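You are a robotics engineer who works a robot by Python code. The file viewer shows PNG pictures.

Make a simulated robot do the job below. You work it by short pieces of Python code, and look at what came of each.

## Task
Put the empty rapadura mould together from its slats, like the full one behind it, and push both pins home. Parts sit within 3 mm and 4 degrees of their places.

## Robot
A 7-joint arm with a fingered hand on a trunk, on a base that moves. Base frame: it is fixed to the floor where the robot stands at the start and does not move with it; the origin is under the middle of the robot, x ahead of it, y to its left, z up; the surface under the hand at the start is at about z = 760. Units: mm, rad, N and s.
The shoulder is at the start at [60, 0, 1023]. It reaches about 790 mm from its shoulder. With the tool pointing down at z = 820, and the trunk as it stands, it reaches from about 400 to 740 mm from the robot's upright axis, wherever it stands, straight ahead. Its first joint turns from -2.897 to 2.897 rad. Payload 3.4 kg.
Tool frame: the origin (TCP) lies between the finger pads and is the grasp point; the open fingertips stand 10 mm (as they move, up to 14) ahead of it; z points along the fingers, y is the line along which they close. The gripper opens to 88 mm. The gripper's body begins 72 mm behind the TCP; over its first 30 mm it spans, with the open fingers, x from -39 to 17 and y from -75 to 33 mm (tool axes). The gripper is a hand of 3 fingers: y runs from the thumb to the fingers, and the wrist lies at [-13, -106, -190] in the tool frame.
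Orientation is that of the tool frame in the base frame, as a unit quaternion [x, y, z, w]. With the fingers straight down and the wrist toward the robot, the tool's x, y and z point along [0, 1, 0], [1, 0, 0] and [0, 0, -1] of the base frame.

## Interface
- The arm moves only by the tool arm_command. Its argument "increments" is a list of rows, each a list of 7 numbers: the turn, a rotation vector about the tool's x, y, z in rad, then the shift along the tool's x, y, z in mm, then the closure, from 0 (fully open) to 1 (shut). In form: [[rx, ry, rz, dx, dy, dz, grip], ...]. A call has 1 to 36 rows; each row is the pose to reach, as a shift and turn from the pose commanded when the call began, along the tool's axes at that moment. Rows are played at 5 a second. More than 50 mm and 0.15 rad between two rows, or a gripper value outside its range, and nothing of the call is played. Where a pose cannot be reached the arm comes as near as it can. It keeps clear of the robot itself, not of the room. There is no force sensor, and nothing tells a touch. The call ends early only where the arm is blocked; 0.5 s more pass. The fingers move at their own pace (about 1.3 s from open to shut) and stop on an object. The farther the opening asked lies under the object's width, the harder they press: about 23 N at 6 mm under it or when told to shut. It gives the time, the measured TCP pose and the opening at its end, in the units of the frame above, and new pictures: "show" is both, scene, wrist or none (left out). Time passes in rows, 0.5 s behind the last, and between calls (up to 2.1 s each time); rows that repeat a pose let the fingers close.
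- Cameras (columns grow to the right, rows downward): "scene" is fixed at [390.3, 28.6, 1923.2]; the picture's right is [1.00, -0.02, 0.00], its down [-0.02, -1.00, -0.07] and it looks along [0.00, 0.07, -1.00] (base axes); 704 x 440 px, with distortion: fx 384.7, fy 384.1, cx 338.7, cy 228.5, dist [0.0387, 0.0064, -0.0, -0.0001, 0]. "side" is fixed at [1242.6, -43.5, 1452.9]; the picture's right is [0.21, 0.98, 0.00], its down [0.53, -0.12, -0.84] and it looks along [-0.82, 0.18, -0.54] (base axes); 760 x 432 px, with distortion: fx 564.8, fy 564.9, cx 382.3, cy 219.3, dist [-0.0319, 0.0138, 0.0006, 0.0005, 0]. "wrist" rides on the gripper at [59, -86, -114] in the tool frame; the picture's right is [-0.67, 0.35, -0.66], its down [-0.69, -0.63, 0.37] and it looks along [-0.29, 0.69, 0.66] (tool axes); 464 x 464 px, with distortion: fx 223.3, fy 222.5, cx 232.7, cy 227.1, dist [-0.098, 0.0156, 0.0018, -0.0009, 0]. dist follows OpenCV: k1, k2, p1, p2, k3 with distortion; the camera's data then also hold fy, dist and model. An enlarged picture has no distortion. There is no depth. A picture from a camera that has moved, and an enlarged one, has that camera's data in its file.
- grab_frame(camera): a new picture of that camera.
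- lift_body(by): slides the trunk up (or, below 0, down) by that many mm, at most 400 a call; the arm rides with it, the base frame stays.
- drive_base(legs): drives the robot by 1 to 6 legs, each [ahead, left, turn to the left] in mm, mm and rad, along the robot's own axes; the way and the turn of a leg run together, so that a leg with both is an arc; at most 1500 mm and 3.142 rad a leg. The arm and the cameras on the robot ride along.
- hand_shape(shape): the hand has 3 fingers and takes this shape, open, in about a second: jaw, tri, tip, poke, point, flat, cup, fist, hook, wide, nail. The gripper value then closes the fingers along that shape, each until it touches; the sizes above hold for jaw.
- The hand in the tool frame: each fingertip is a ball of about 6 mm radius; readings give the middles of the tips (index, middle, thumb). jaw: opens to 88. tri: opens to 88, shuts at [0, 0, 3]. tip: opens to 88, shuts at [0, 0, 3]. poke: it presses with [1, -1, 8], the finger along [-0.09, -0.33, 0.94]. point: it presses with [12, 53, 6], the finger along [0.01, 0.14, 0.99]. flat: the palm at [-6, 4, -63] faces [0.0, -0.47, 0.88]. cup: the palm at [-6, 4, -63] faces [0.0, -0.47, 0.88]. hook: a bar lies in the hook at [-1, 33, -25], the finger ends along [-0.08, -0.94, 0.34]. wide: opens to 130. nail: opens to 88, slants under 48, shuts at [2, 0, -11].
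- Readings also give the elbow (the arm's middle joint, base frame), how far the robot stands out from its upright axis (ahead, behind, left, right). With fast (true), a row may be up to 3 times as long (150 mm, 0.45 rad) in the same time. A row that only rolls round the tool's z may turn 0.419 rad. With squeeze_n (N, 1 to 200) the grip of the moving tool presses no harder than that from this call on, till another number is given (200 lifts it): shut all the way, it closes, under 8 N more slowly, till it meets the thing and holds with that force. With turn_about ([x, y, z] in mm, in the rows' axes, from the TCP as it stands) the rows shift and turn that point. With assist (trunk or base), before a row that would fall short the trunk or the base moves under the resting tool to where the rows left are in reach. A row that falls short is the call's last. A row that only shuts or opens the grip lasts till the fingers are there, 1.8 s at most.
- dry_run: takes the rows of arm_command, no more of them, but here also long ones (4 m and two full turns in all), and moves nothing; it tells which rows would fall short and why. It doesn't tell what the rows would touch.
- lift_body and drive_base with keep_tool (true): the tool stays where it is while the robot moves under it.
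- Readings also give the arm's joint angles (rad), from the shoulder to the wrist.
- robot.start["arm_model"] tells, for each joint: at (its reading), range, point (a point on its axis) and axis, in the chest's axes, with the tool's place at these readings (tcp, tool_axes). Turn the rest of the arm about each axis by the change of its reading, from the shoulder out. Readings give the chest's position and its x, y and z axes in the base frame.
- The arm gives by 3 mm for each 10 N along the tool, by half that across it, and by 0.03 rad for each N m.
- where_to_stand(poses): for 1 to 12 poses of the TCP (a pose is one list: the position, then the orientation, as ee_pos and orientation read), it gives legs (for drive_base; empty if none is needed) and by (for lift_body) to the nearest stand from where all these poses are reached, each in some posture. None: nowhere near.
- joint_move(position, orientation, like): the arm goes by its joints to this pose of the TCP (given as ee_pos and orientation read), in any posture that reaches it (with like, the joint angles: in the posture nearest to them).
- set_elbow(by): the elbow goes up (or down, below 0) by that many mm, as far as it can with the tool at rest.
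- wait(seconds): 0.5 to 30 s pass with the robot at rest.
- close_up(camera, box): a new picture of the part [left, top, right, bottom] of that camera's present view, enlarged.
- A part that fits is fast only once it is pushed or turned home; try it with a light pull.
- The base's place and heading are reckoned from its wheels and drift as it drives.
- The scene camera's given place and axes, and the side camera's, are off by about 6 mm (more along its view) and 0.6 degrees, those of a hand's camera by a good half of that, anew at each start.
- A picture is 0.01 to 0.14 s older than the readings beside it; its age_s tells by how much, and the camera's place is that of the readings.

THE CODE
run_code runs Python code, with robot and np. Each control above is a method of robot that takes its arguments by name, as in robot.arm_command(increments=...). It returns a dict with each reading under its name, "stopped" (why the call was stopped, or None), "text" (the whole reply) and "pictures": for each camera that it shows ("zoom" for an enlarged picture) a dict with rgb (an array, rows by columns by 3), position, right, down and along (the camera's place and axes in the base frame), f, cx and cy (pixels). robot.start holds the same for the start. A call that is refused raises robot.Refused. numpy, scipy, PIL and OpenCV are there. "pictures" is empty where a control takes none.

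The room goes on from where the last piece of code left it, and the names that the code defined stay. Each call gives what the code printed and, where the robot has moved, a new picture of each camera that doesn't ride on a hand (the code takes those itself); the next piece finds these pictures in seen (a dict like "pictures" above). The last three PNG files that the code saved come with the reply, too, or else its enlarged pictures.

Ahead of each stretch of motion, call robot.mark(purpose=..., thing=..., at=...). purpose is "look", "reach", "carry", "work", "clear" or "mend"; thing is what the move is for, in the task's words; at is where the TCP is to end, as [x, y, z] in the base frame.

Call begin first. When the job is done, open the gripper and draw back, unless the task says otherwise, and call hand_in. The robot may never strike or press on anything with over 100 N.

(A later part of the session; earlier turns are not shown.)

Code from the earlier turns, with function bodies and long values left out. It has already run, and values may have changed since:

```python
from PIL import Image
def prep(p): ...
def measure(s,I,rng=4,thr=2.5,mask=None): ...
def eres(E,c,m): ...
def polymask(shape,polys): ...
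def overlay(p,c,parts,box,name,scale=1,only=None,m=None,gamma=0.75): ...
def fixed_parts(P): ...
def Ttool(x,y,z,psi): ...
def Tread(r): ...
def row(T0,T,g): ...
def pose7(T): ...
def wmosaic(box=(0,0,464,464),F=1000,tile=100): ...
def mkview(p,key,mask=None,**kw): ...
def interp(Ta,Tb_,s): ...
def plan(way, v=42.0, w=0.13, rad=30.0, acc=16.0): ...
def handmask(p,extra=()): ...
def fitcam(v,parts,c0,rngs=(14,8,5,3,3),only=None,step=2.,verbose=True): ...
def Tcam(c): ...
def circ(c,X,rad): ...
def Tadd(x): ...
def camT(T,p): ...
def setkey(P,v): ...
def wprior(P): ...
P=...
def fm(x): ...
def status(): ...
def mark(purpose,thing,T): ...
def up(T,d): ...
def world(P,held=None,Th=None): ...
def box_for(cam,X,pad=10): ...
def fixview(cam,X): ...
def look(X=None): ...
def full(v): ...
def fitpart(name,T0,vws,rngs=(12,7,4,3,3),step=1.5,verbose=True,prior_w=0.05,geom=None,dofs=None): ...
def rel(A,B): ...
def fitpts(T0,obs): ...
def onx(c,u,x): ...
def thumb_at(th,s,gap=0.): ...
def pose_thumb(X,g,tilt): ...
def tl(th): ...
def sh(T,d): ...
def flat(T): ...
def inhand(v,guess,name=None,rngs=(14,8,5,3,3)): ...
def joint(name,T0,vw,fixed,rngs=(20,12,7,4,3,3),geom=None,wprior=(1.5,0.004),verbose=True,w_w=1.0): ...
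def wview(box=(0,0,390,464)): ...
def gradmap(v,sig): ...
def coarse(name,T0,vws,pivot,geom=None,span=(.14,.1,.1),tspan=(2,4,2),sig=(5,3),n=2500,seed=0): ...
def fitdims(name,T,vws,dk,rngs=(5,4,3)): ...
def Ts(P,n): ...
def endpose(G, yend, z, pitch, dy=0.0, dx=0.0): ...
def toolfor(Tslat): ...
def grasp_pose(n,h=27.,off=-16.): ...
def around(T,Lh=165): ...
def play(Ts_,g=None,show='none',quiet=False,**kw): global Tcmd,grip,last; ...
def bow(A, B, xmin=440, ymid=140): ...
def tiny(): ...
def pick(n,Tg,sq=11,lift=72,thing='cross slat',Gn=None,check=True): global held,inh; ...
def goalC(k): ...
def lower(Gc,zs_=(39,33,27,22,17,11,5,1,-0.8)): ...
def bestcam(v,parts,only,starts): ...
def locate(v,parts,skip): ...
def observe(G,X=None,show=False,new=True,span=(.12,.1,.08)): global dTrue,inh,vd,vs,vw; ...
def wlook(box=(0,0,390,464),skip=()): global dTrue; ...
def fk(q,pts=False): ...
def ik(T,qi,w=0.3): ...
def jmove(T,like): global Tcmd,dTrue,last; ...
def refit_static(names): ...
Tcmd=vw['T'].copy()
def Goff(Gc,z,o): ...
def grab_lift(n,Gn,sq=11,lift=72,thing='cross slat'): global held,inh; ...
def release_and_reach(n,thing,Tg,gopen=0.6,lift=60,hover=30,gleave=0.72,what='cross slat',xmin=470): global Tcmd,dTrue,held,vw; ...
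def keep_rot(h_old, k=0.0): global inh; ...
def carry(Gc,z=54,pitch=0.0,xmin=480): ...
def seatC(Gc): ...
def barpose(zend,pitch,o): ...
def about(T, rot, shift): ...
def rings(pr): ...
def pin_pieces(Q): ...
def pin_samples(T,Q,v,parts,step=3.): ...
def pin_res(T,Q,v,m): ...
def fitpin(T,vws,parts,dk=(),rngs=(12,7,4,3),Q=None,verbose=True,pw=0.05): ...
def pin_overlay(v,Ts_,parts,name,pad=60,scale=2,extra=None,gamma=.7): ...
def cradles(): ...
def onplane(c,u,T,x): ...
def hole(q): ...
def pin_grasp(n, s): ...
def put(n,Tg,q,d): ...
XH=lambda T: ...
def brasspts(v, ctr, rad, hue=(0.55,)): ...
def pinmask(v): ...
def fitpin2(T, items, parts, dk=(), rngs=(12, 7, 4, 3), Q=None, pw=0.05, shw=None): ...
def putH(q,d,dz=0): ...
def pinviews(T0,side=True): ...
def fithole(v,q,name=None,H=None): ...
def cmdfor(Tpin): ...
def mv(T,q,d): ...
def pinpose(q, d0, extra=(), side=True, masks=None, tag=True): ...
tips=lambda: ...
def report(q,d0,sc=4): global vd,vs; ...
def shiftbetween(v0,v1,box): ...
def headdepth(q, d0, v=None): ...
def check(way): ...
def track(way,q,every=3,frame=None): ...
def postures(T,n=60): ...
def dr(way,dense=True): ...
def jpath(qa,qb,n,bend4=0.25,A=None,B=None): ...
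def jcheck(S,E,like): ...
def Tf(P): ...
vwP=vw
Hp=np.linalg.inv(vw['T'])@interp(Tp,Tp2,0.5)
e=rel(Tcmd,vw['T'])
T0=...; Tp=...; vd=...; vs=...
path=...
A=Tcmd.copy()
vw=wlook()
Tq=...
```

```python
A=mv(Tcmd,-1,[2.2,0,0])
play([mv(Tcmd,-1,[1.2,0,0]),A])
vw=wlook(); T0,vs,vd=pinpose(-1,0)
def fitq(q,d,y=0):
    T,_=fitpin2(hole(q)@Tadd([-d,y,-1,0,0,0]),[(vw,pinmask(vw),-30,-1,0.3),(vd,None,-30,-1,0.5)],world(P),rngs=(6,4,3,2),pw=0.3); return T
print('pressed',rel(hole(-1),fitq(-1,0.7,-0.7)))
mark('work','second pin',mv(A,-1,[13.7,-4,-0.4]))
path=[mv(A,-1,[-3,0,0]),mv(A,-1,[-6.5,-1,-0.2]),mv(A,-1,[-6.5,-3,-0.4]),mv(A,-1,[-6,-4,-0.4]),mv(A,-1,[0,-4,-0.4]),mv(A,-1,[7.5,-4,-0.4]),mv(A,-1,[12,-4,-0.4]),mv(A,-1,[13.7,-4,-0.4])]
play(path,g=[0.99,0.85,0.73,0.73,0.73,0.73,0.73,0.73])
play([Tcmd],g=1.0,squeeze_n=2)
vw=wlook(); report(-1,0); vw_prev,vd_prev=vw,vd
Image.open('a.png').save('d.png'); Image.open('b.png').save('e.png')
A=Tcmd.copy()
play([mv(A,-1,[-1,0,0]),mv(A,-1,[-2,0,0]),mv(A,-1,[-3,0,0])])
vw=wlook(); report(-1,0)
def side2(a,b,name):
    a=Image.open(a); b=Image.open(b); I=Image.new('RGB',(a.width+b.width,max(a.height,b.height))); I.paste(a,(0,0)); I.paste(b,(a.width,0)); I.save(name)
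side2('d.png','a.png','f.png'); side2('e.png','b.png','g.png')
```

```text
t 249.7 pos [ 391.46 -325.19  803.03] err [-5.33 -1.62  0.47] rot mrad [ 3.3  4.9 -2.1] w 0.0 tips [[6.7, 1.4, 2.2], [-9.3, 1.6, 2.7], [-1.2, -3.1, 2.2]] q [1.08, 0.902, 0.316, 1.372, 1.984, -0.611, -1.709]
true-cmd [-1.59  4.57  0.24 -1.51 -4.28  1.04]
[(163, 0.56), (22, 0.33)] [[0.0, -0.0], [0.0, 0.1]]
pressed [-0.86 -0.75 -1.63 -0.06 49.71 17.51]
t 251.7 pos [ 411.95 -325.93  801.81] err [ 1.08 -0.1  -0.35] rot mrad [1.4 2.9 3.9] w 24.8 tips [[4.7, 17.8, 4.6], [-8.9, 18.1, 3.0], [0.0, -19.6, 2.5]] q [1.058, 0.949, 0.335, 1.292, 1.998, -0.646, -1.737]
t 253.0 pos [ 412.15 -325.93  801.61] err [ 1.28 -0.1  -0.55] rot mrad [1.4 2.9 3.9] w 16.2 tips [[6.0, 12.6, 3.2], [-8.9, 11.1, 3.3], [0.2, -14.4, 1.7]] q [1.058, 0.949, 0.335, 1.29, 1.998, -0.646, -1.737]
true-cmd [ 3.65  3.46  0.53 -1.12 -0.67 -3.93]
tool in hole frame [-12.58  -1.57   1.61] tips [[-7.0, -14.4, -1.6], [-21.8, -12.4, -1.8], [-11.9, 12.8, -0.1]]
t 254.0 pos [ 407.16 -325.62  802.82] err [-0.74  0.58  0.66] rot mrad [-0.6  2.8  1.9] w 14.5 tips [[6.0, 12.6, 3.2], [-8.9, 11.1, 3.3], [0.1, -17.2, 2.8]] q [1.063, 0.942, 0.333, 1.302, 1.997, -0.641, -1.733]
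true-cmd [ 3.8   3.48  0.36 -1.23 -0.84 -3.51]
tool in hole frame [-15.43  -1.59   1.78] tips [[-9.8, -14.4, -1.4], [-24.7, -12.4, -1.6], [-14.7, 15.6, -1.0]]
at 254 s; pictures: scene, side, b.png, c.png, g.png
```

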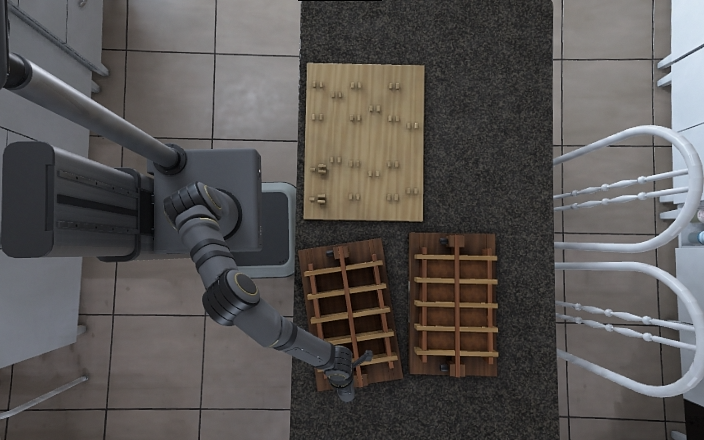

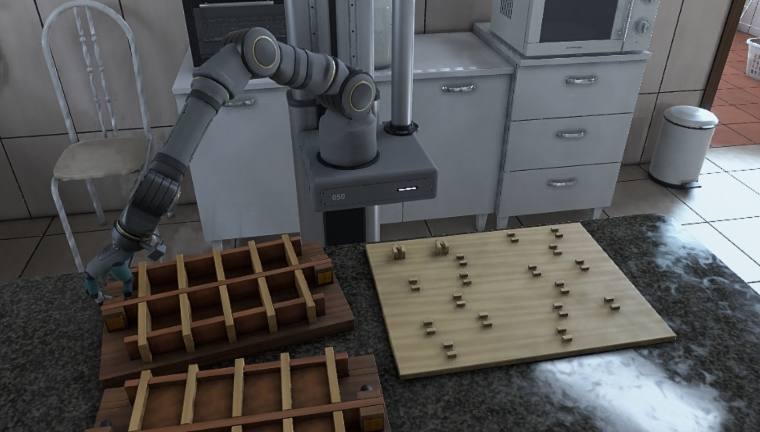

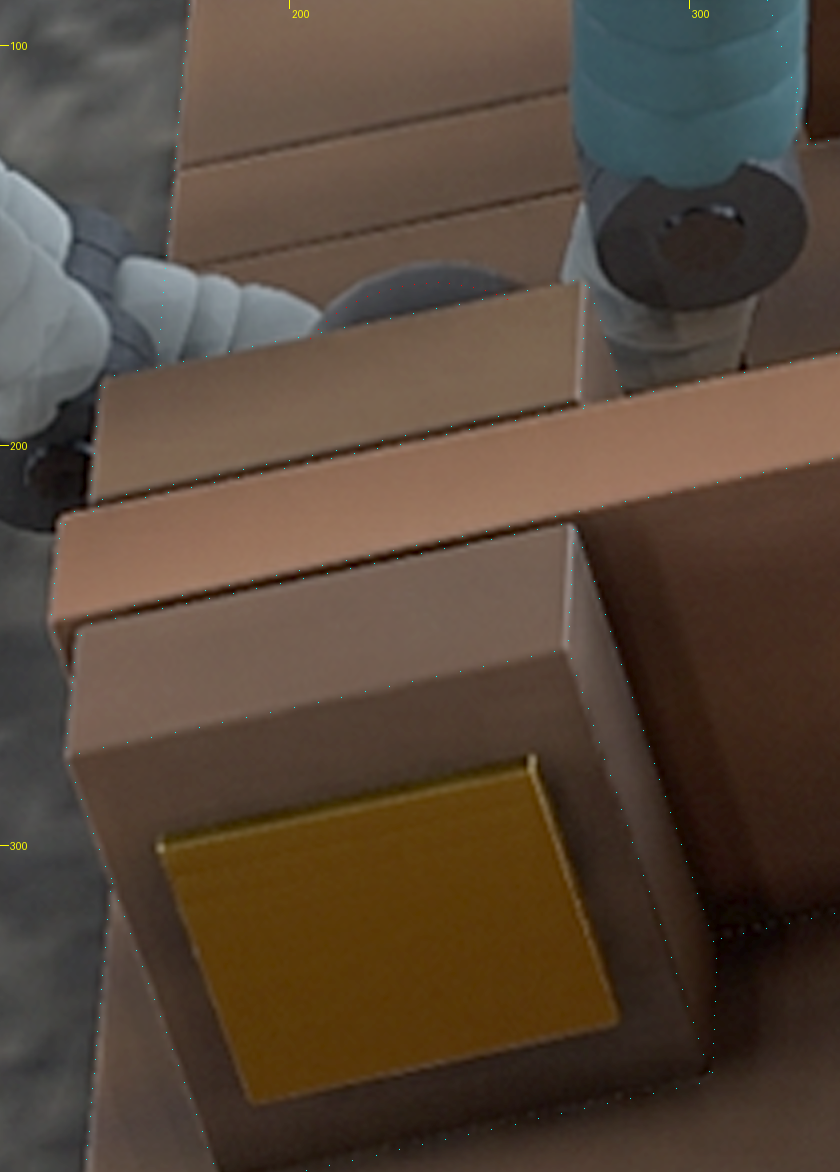

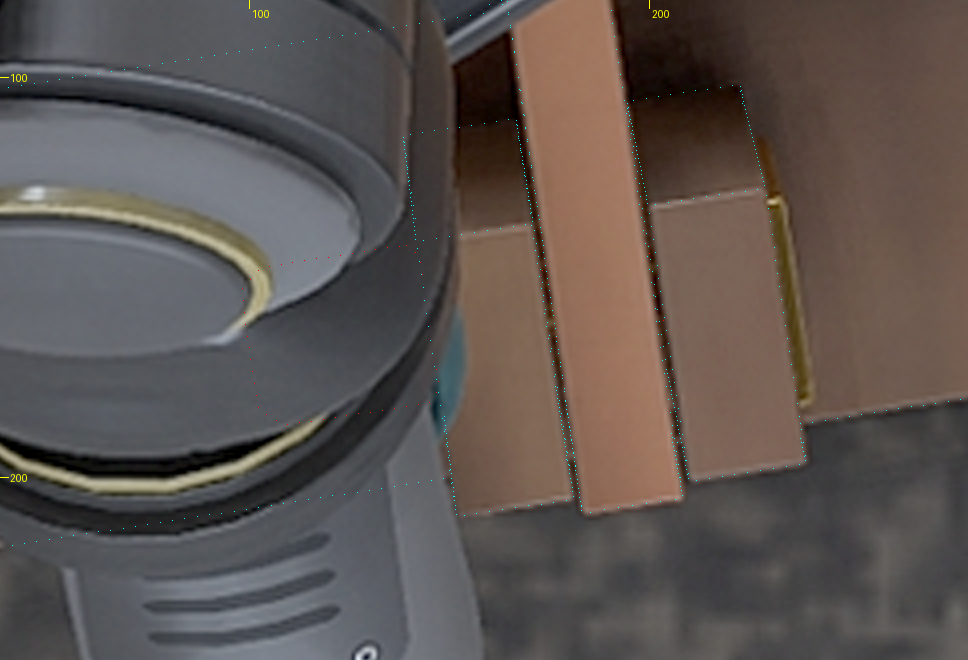

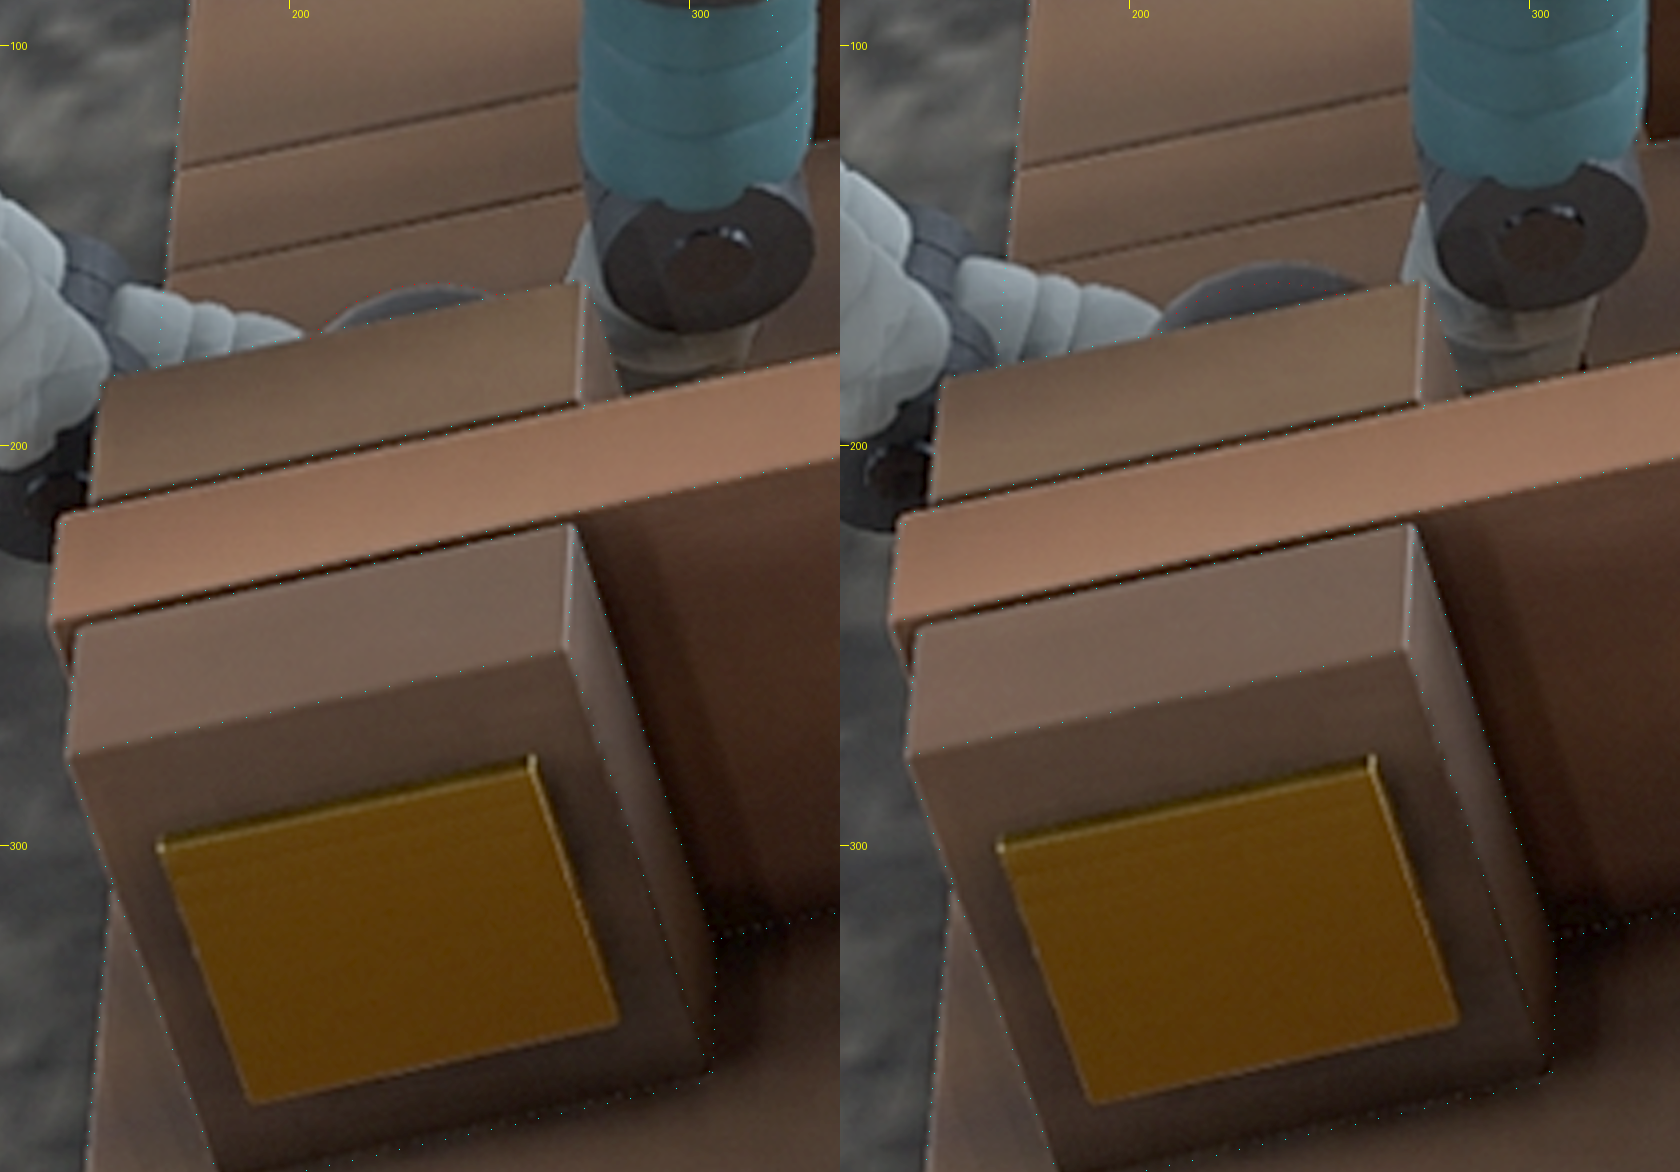

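```python
A=Tcmd.copy()
mark('work','second pin',mv(A,-1,[4,0.4,0]))
play([A,mv(A,-1,[1.5,0.3,0]),mv(A,-1,[3,0.4,0]),mv(A,-1,[4.2,0.4,0])],squeeze_n=6)
vw=wlook(); report(-1,0); Image.open('b.png').save('e.png')
mark('clear','second pin',mv(Tcmd,-1,[-20,0,6]))
B=mv(Tcmd,-1,[-0.8,0,0])
play([B,B,mv(B,-1,[-6,0,0]),mv(B,-1,[-15,0,0]),mv(B,-1,[-21,0,0])],g=[1.0,0.73,0.73,0.73,0.73])
vw=wlook(); report(-1,0)
Tq,_=fitpin2(hole(-1)@Tadd([-0.8,-0.3,-1,0,0,0]),[(vs,None,-12,-1,0.3),(vw,vw['mask'],-30,-1,0.3),(vd,None,-30,-1,0.5)],world(P),rngs=(6,4,3,2),pw=0.1); print(rel(hole(-1),Tq))
side2('e.png','b.png','g.png'); Image.open('a.png').save('a.png'); Image.open('c.png').save('c.png')
```

```text
t 254.9 pos [ 411.96 -325.23  802.71] err [-0.06  0.05  0.55] rot mrad [-2.5  0.7  3.9] w 12.2 tips [[4.9, 11.0, 4.8], [-9.7, 10.6, 3.2], [0.0, -14.7, 2.6]] q [1.058, 0.948, 0.337, 1.292, 1.998, -0.648, -1.735]
true-cmd [ 3.02  3.41 -0.04 -1.39 -0.45 -3.96]
tool in hole frame [-12.01  -1.09   2.18] tips [[-7.4, -12.2, -2.6], [-22.0, -11.4, -1.1], [-11.5, 13.6, -0.4]]
t 257.3 pos [ 390.95 -327.09  802.13] err [ 0.57  0.91 -0.03] rot mrad [-2.5  0.7  3.9] w 21.4 tips [[5.9, 17.5, 4.7], [-10.1, 17.1, 2.6], [-0.1, -19.3, 3.1]] q [1.096, 0.902, 0.323, 1.372, 1.981, -0.602, -1.719]
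true-cmd [ 3.62  3.26 -0.45 -1.73 -0.94 -4.16]
tool in hole frame [-33.2   -0.97   2.59] tips [[-27.9, -18.6, -2.1], [-43.8, -17.7, -0.1], [-32.7, 18.3, -0.5]]
[(14, 0.18), (173, 0.54), (22, 0.71)] [[-0.0, -0.0], [0.0, -0.0], [-0.0, 0.1]]
[ -1.27   0.14  -1.89  -0.42 -12.28  33.41]
at 257 s; pictures: scene, side, g.png, a.png, c.png
```

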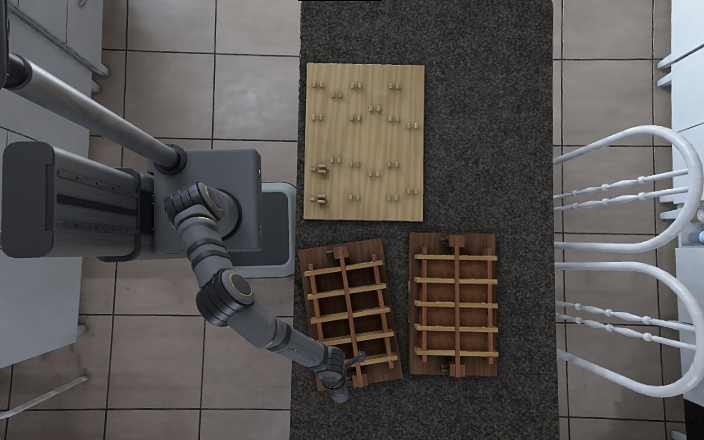

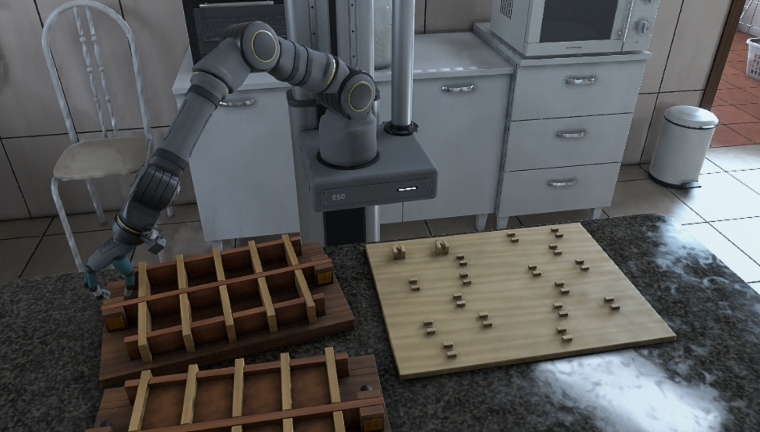

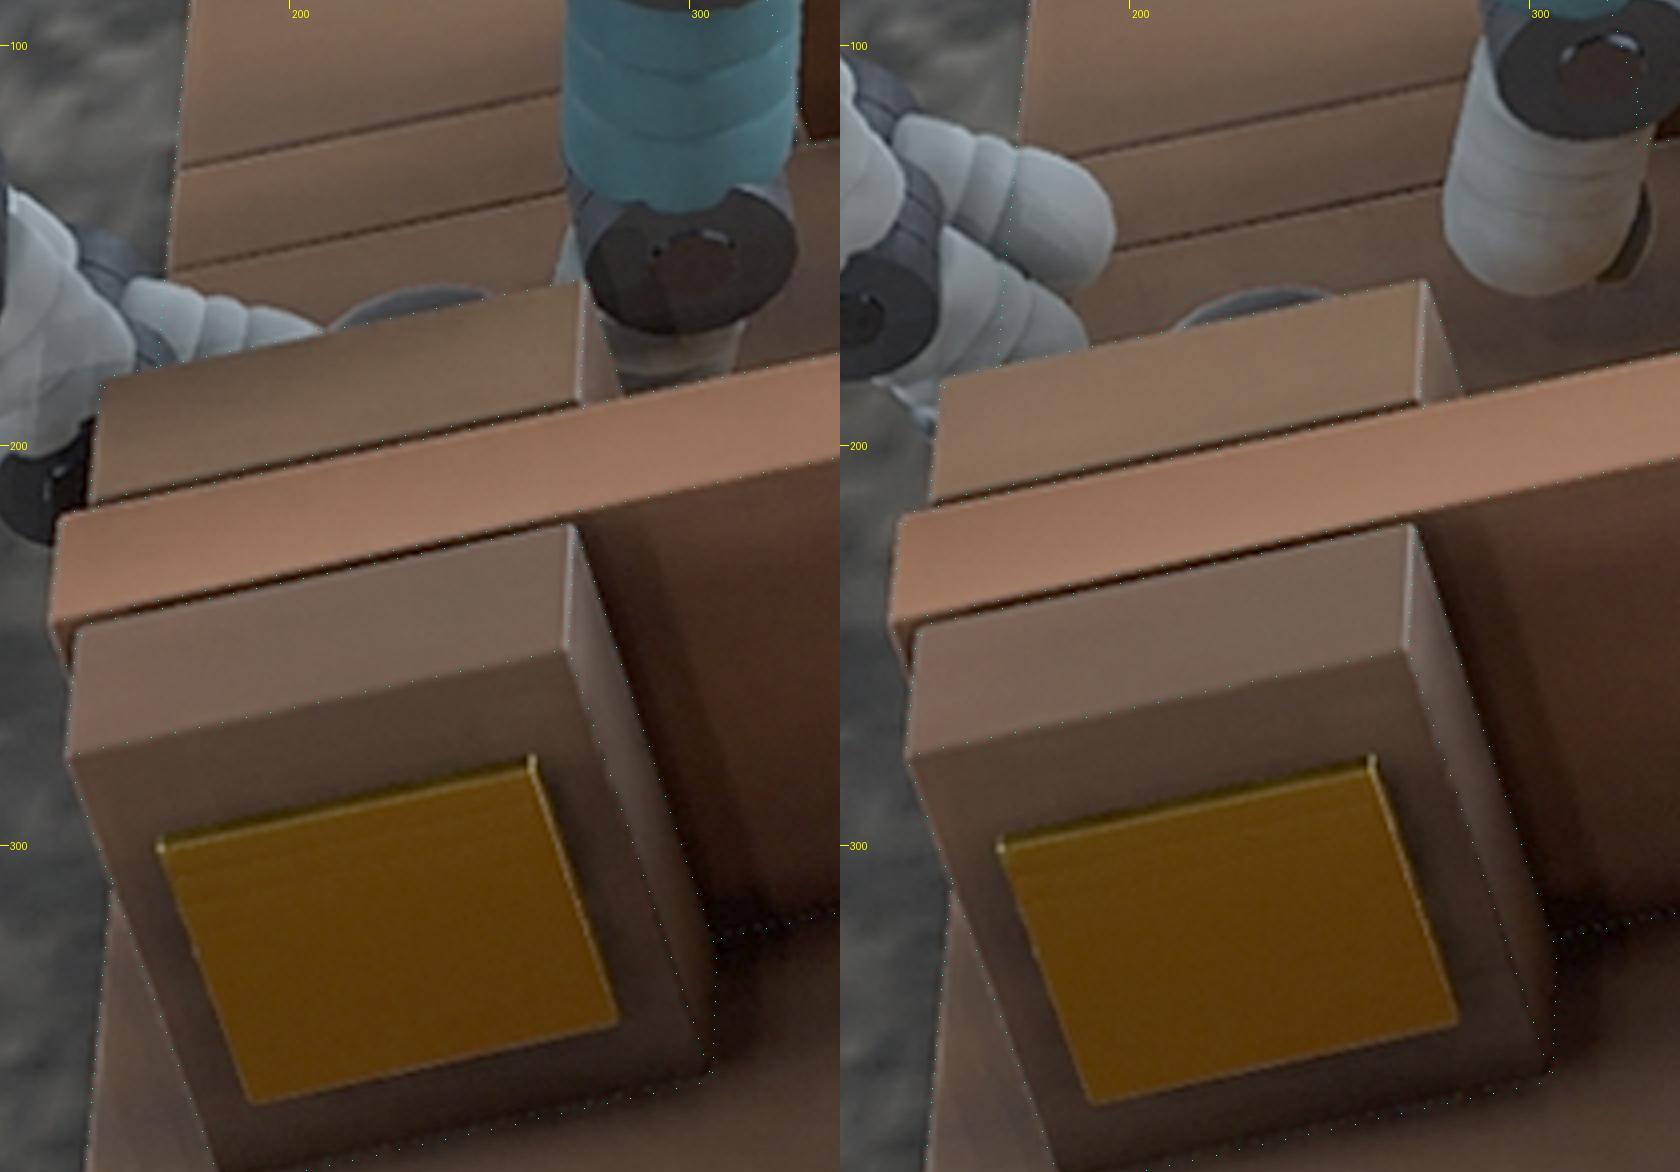

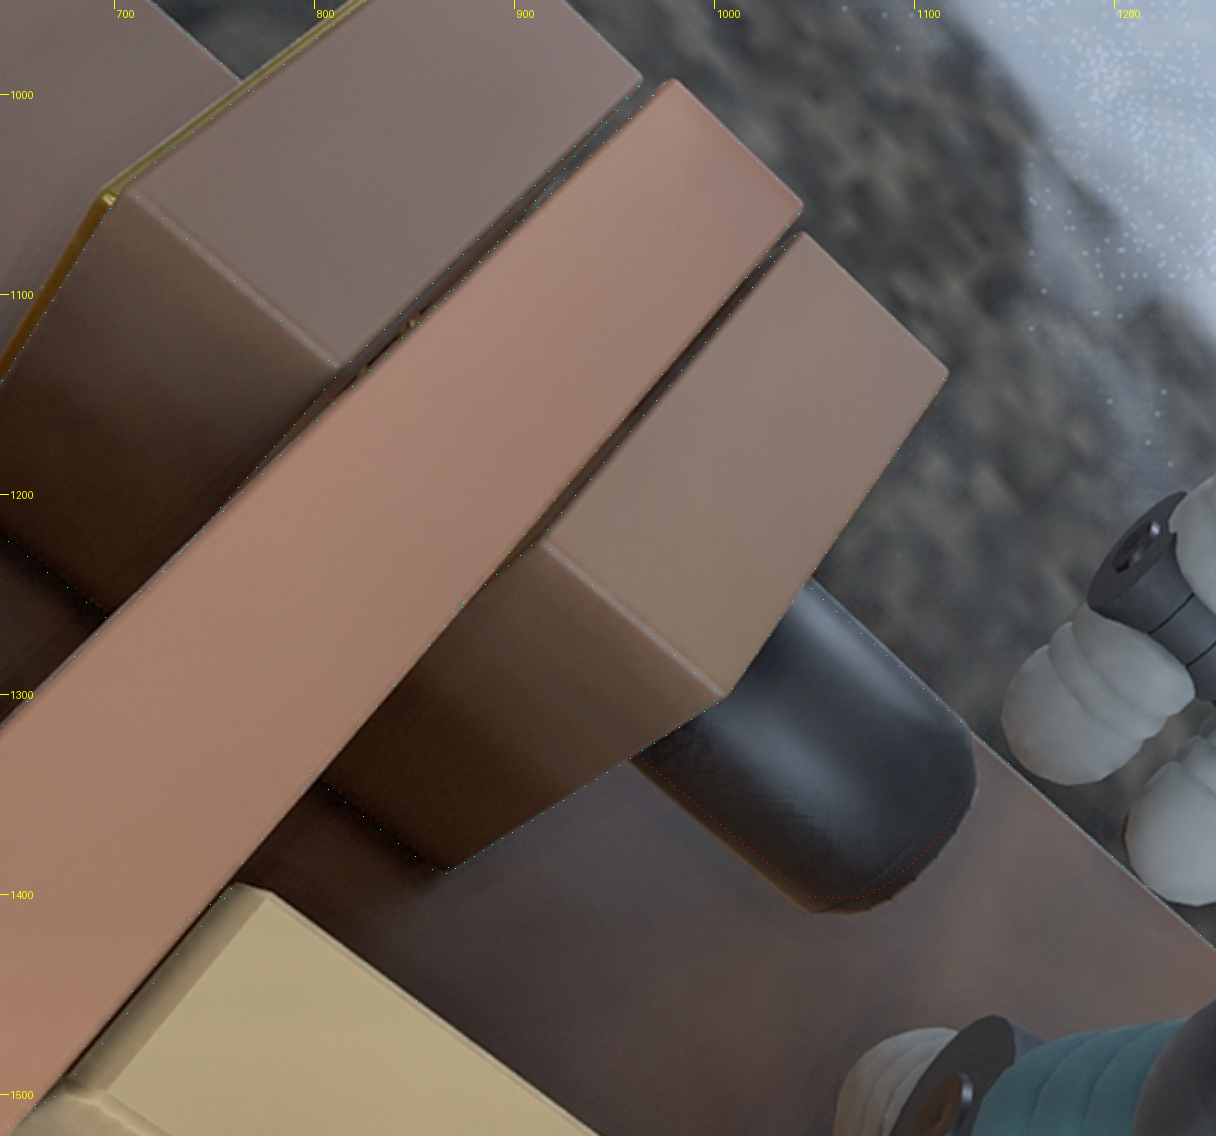

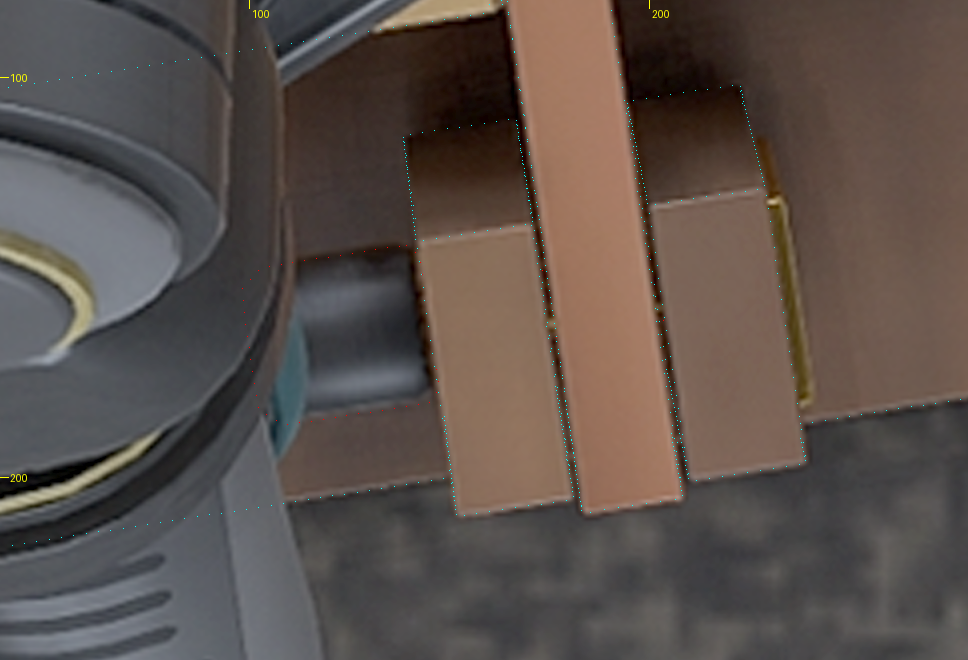

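```python
A=Tcmd.copy()
mark('work','second pin',mv(A,-1,[3,3,-0.5]))
path=[mv(A,-1,[-3,1,-0.2]),mv(A,-1,[-4.5,2.4,-0.5]),mv(A,-1,[-4.5,3,-0.5]),mv(A,-1,[-4,3,-0.5]),mv(A,-1,[-2,3,-0.5]),mv(A,-1,[0.3,3,-0.5]),mv(A,-1,[2.2,3,-0.5]),mv(A,-1,[3.6,3,-0.5])]
play(path,g=[0.76,0.88,0.99,0.99,0.99,0.99,0.99,0.99],squeeze_n=8)
vw=wlook(); report(-1,0)
Tq,_=fitpin2(hole(-1)@Tadd([-0.8,-0.3,-1,0,0,0]),[(vs,None,-12,-1,0.3),(vw,pinmask(vw),-30,-1,0.3),(vd,None,-30,-1,0.5)],world(P),rngs=(6,4,3,2),pw=0.1); print('pressed',rel(hole(-1),Tq))
```

```text
t 260.2 pos [ 392.26 -325.09  802.63] err [-1.33 -0.52  0.97] rot mrad [-0.7  4.8  1.9] w 0.0 tips [[4.9, 2.2, 2.9], [-8.8, 0.9, 2.5], [-0.8, -4.1, 2.2]] q [1.087, 0.901, 0.323, 1.377, 1.976, -0.604, -1.707]
true-cmd [ 2.31  3.48 -0.16 -1.72 -2.72 -3.16]
tool in hole frame [-30.92   1.87   1.79] tips [[-26.1, -0.5, -1.1], [-39.7, 1.3, -0.7], [-31.6, 6.0, -0.4]]
[(23, 0.09), (172, 0.49), (25, 0.36)] [[0.0, -0.0], [0.0, -0.0], [0.1, 0.3]]
pressed [-0.9  -0.95 -1.5   0.22 46.61 12.26]
at 261 s; pictures: scene, side, a.png, b.png, c.png
```

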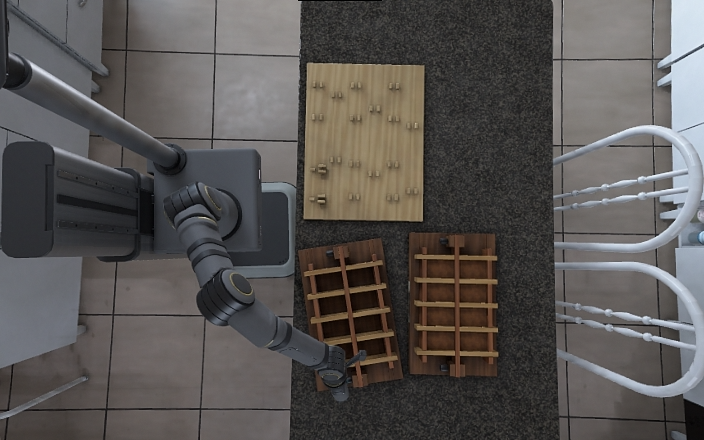

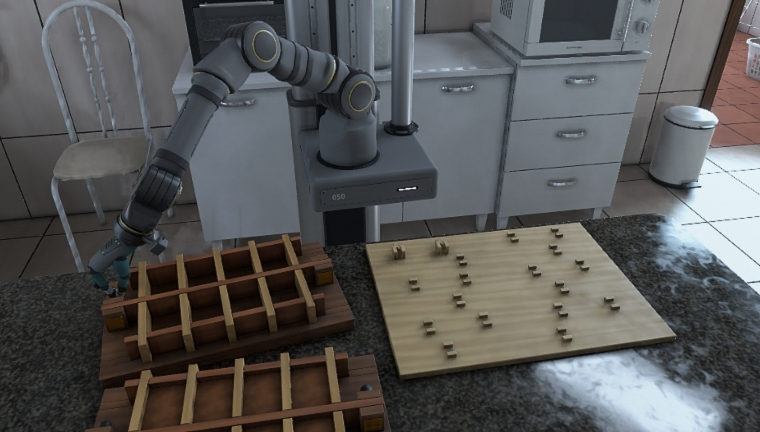

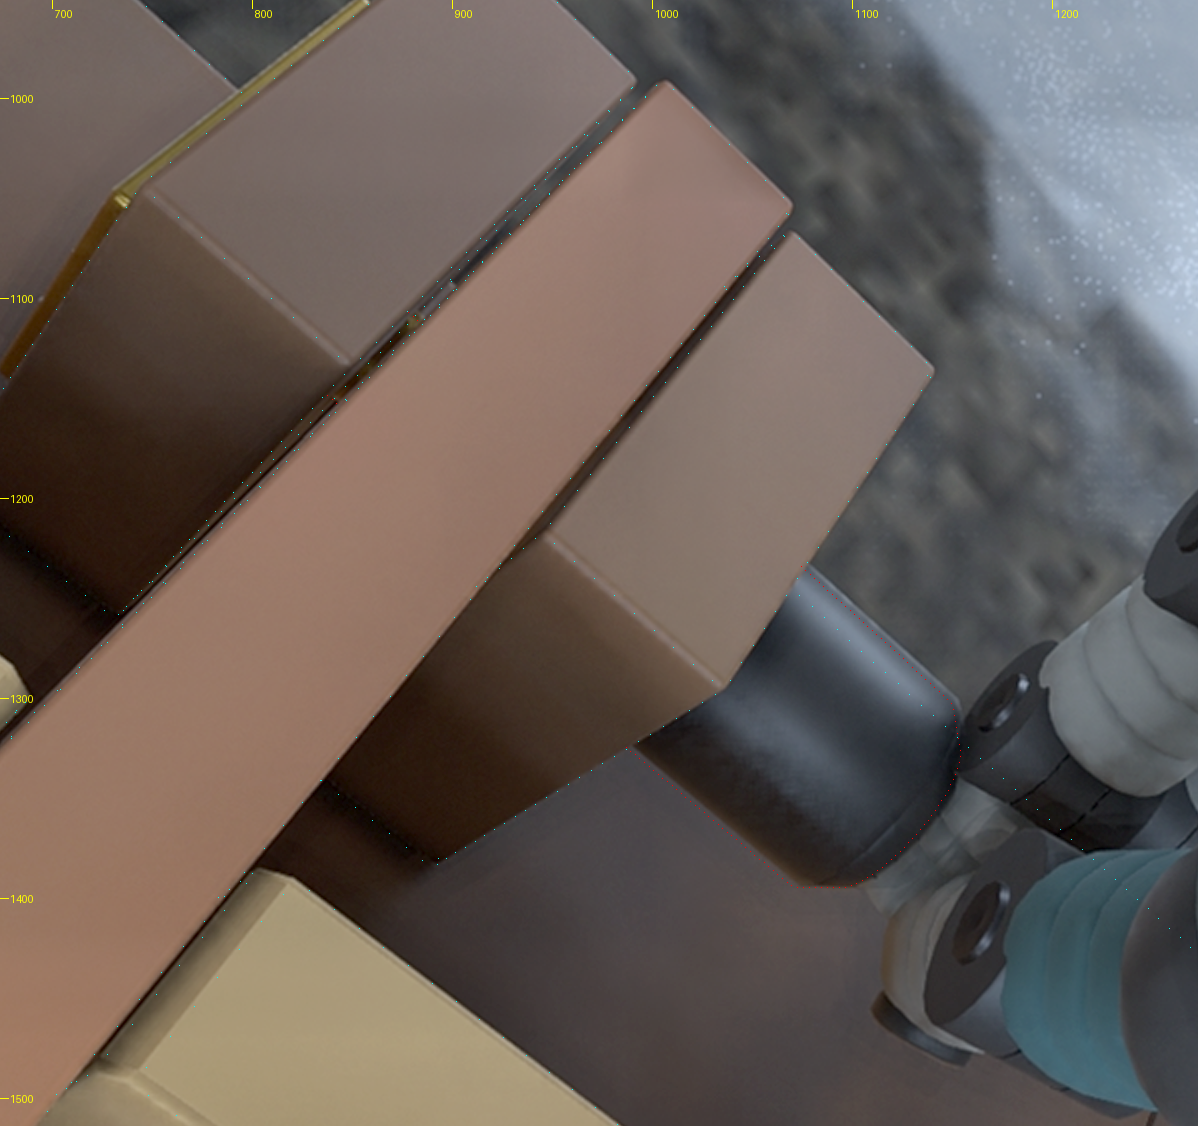

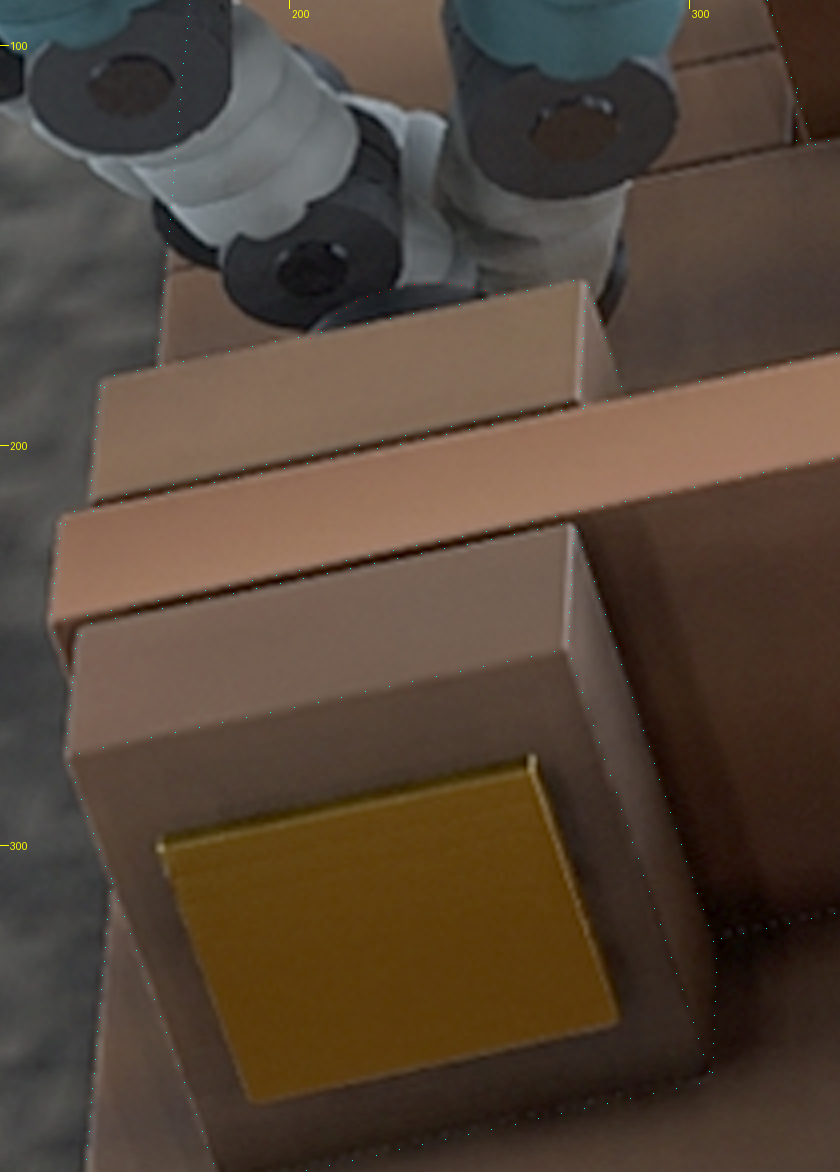

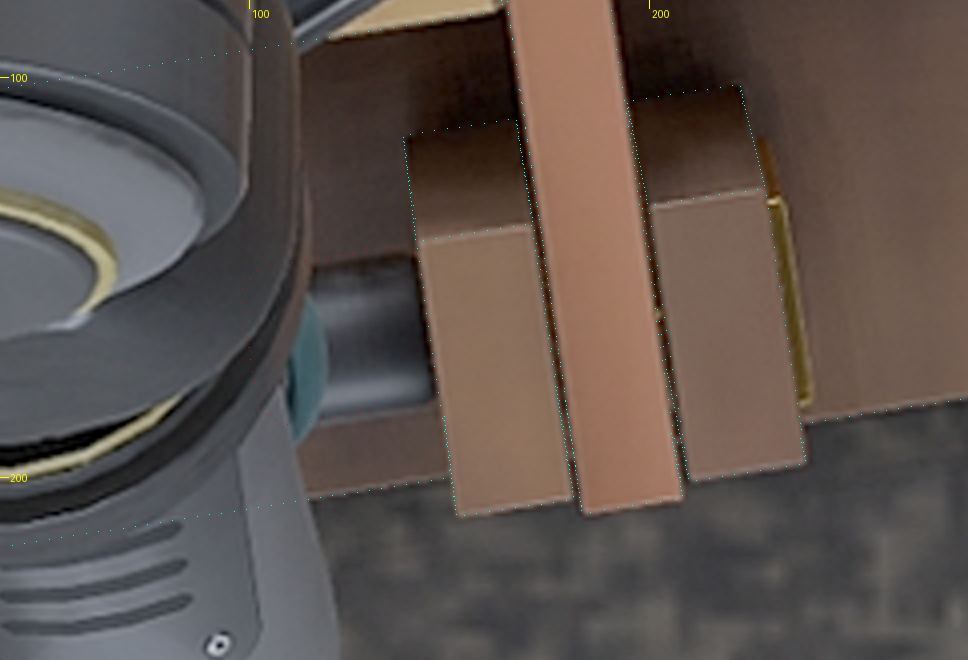

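```python
A=Tcmd.copy()
C=Ttool(350,-240,905,-1.45)
mark('clear','second pin',C)
path=[mv(A,-1,[-3,0,0]),mv(A,-1,[-8,0,1])]
Tsave=Tcmd; Tcmd=path[-1]; p2=plan([mv(A,-1,[-14,0,62]),C],acc=12); Tcmd=Tsave
path+=p2
gs=[0.99 if T[2,3]<835 else None for T in path]; k=gs.index(None); gs[k:]=list(np.linspace(0.8,0.0,len(gs)-k))
print(len(path),np.round(gs,2)); play(path,g=gs)
vw=wlook()
res={}
T0,vs2,vd2=pinpose(-1,0)
T2f,Q=fitpin2(hole(-1)@Tadd([-0.8,-0.5,-1,0,0,0]),[(vs2,None,-30,-1,0.3),(vw,None,-30,-1,0.3),(vd2,None,-30,-1,0.5)],world(P),rngs=(5,4,3,2),pw=0.05,dk=('rh',)); print('pin 2',rel(hole(-1),T2f),Q['rh'])
pin_overlay(vw,[T2f],world(P),'a.png',pad=80,scale=4); pin_overlay(vs2,[T2f],world(P),'b.png',pad=35,scale=8)
T0,vs1,vd1=pinpose(1,0)
T1f,Q=fitpin2(hole(1)@Tadd([-0.9,1.1,-1,0,0,-0.04]),[(vs1,None,-30,-1,0.3),(vwP,None,-30,-1,0.3)],world(P),rngs=(4,3,2),pw=0.05,dk=('rh',)); print('pin 1',rel(hole(1),T1f))
pin_overlay(vs1,[T1f],world(P),'c.png',pad=35,scale=8)
```

```text
9 [0.99 0.99 0.99 0.99 0.8  0.6  0.4  0.2  0.  ]
t 263.4 pos [ 350.23 -239.37  905.03] err [0.23 0.63 0.03] rot mrad [-3.1 -3.3  1.2] w 62.5 tips [[5.3, 36.3, 4.1], [-9.2, 37.4, 4.6], [0.0, -37.0, 3.5]] q [1.213, 0.38, 0.457, 1.866, 2.107, -0.614, -1.74]
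true-cmd [ 2.42  2.78 -0.03 -5.49  5.4  -2.4 ]
[(57, 0.19), (108, 0.09), (19, 0.78)] [[0.0, -0.1], [0.0, 0.0], [-0.1, 0.0]]
pin 2 [ -0.94  -0.11  -1.07   0.44 -77.07  19.97] 8.922633121844811
[(40, 0.2), (79, 0.18)] [[0.1, 0.0], [0.0, 0.0]]
pin 1 [ -1.31   1.26  -0.71  -1.39 -62.77 -29.54]
at 271 s; pictures: scene, side, a.png, b.png, c.png
```

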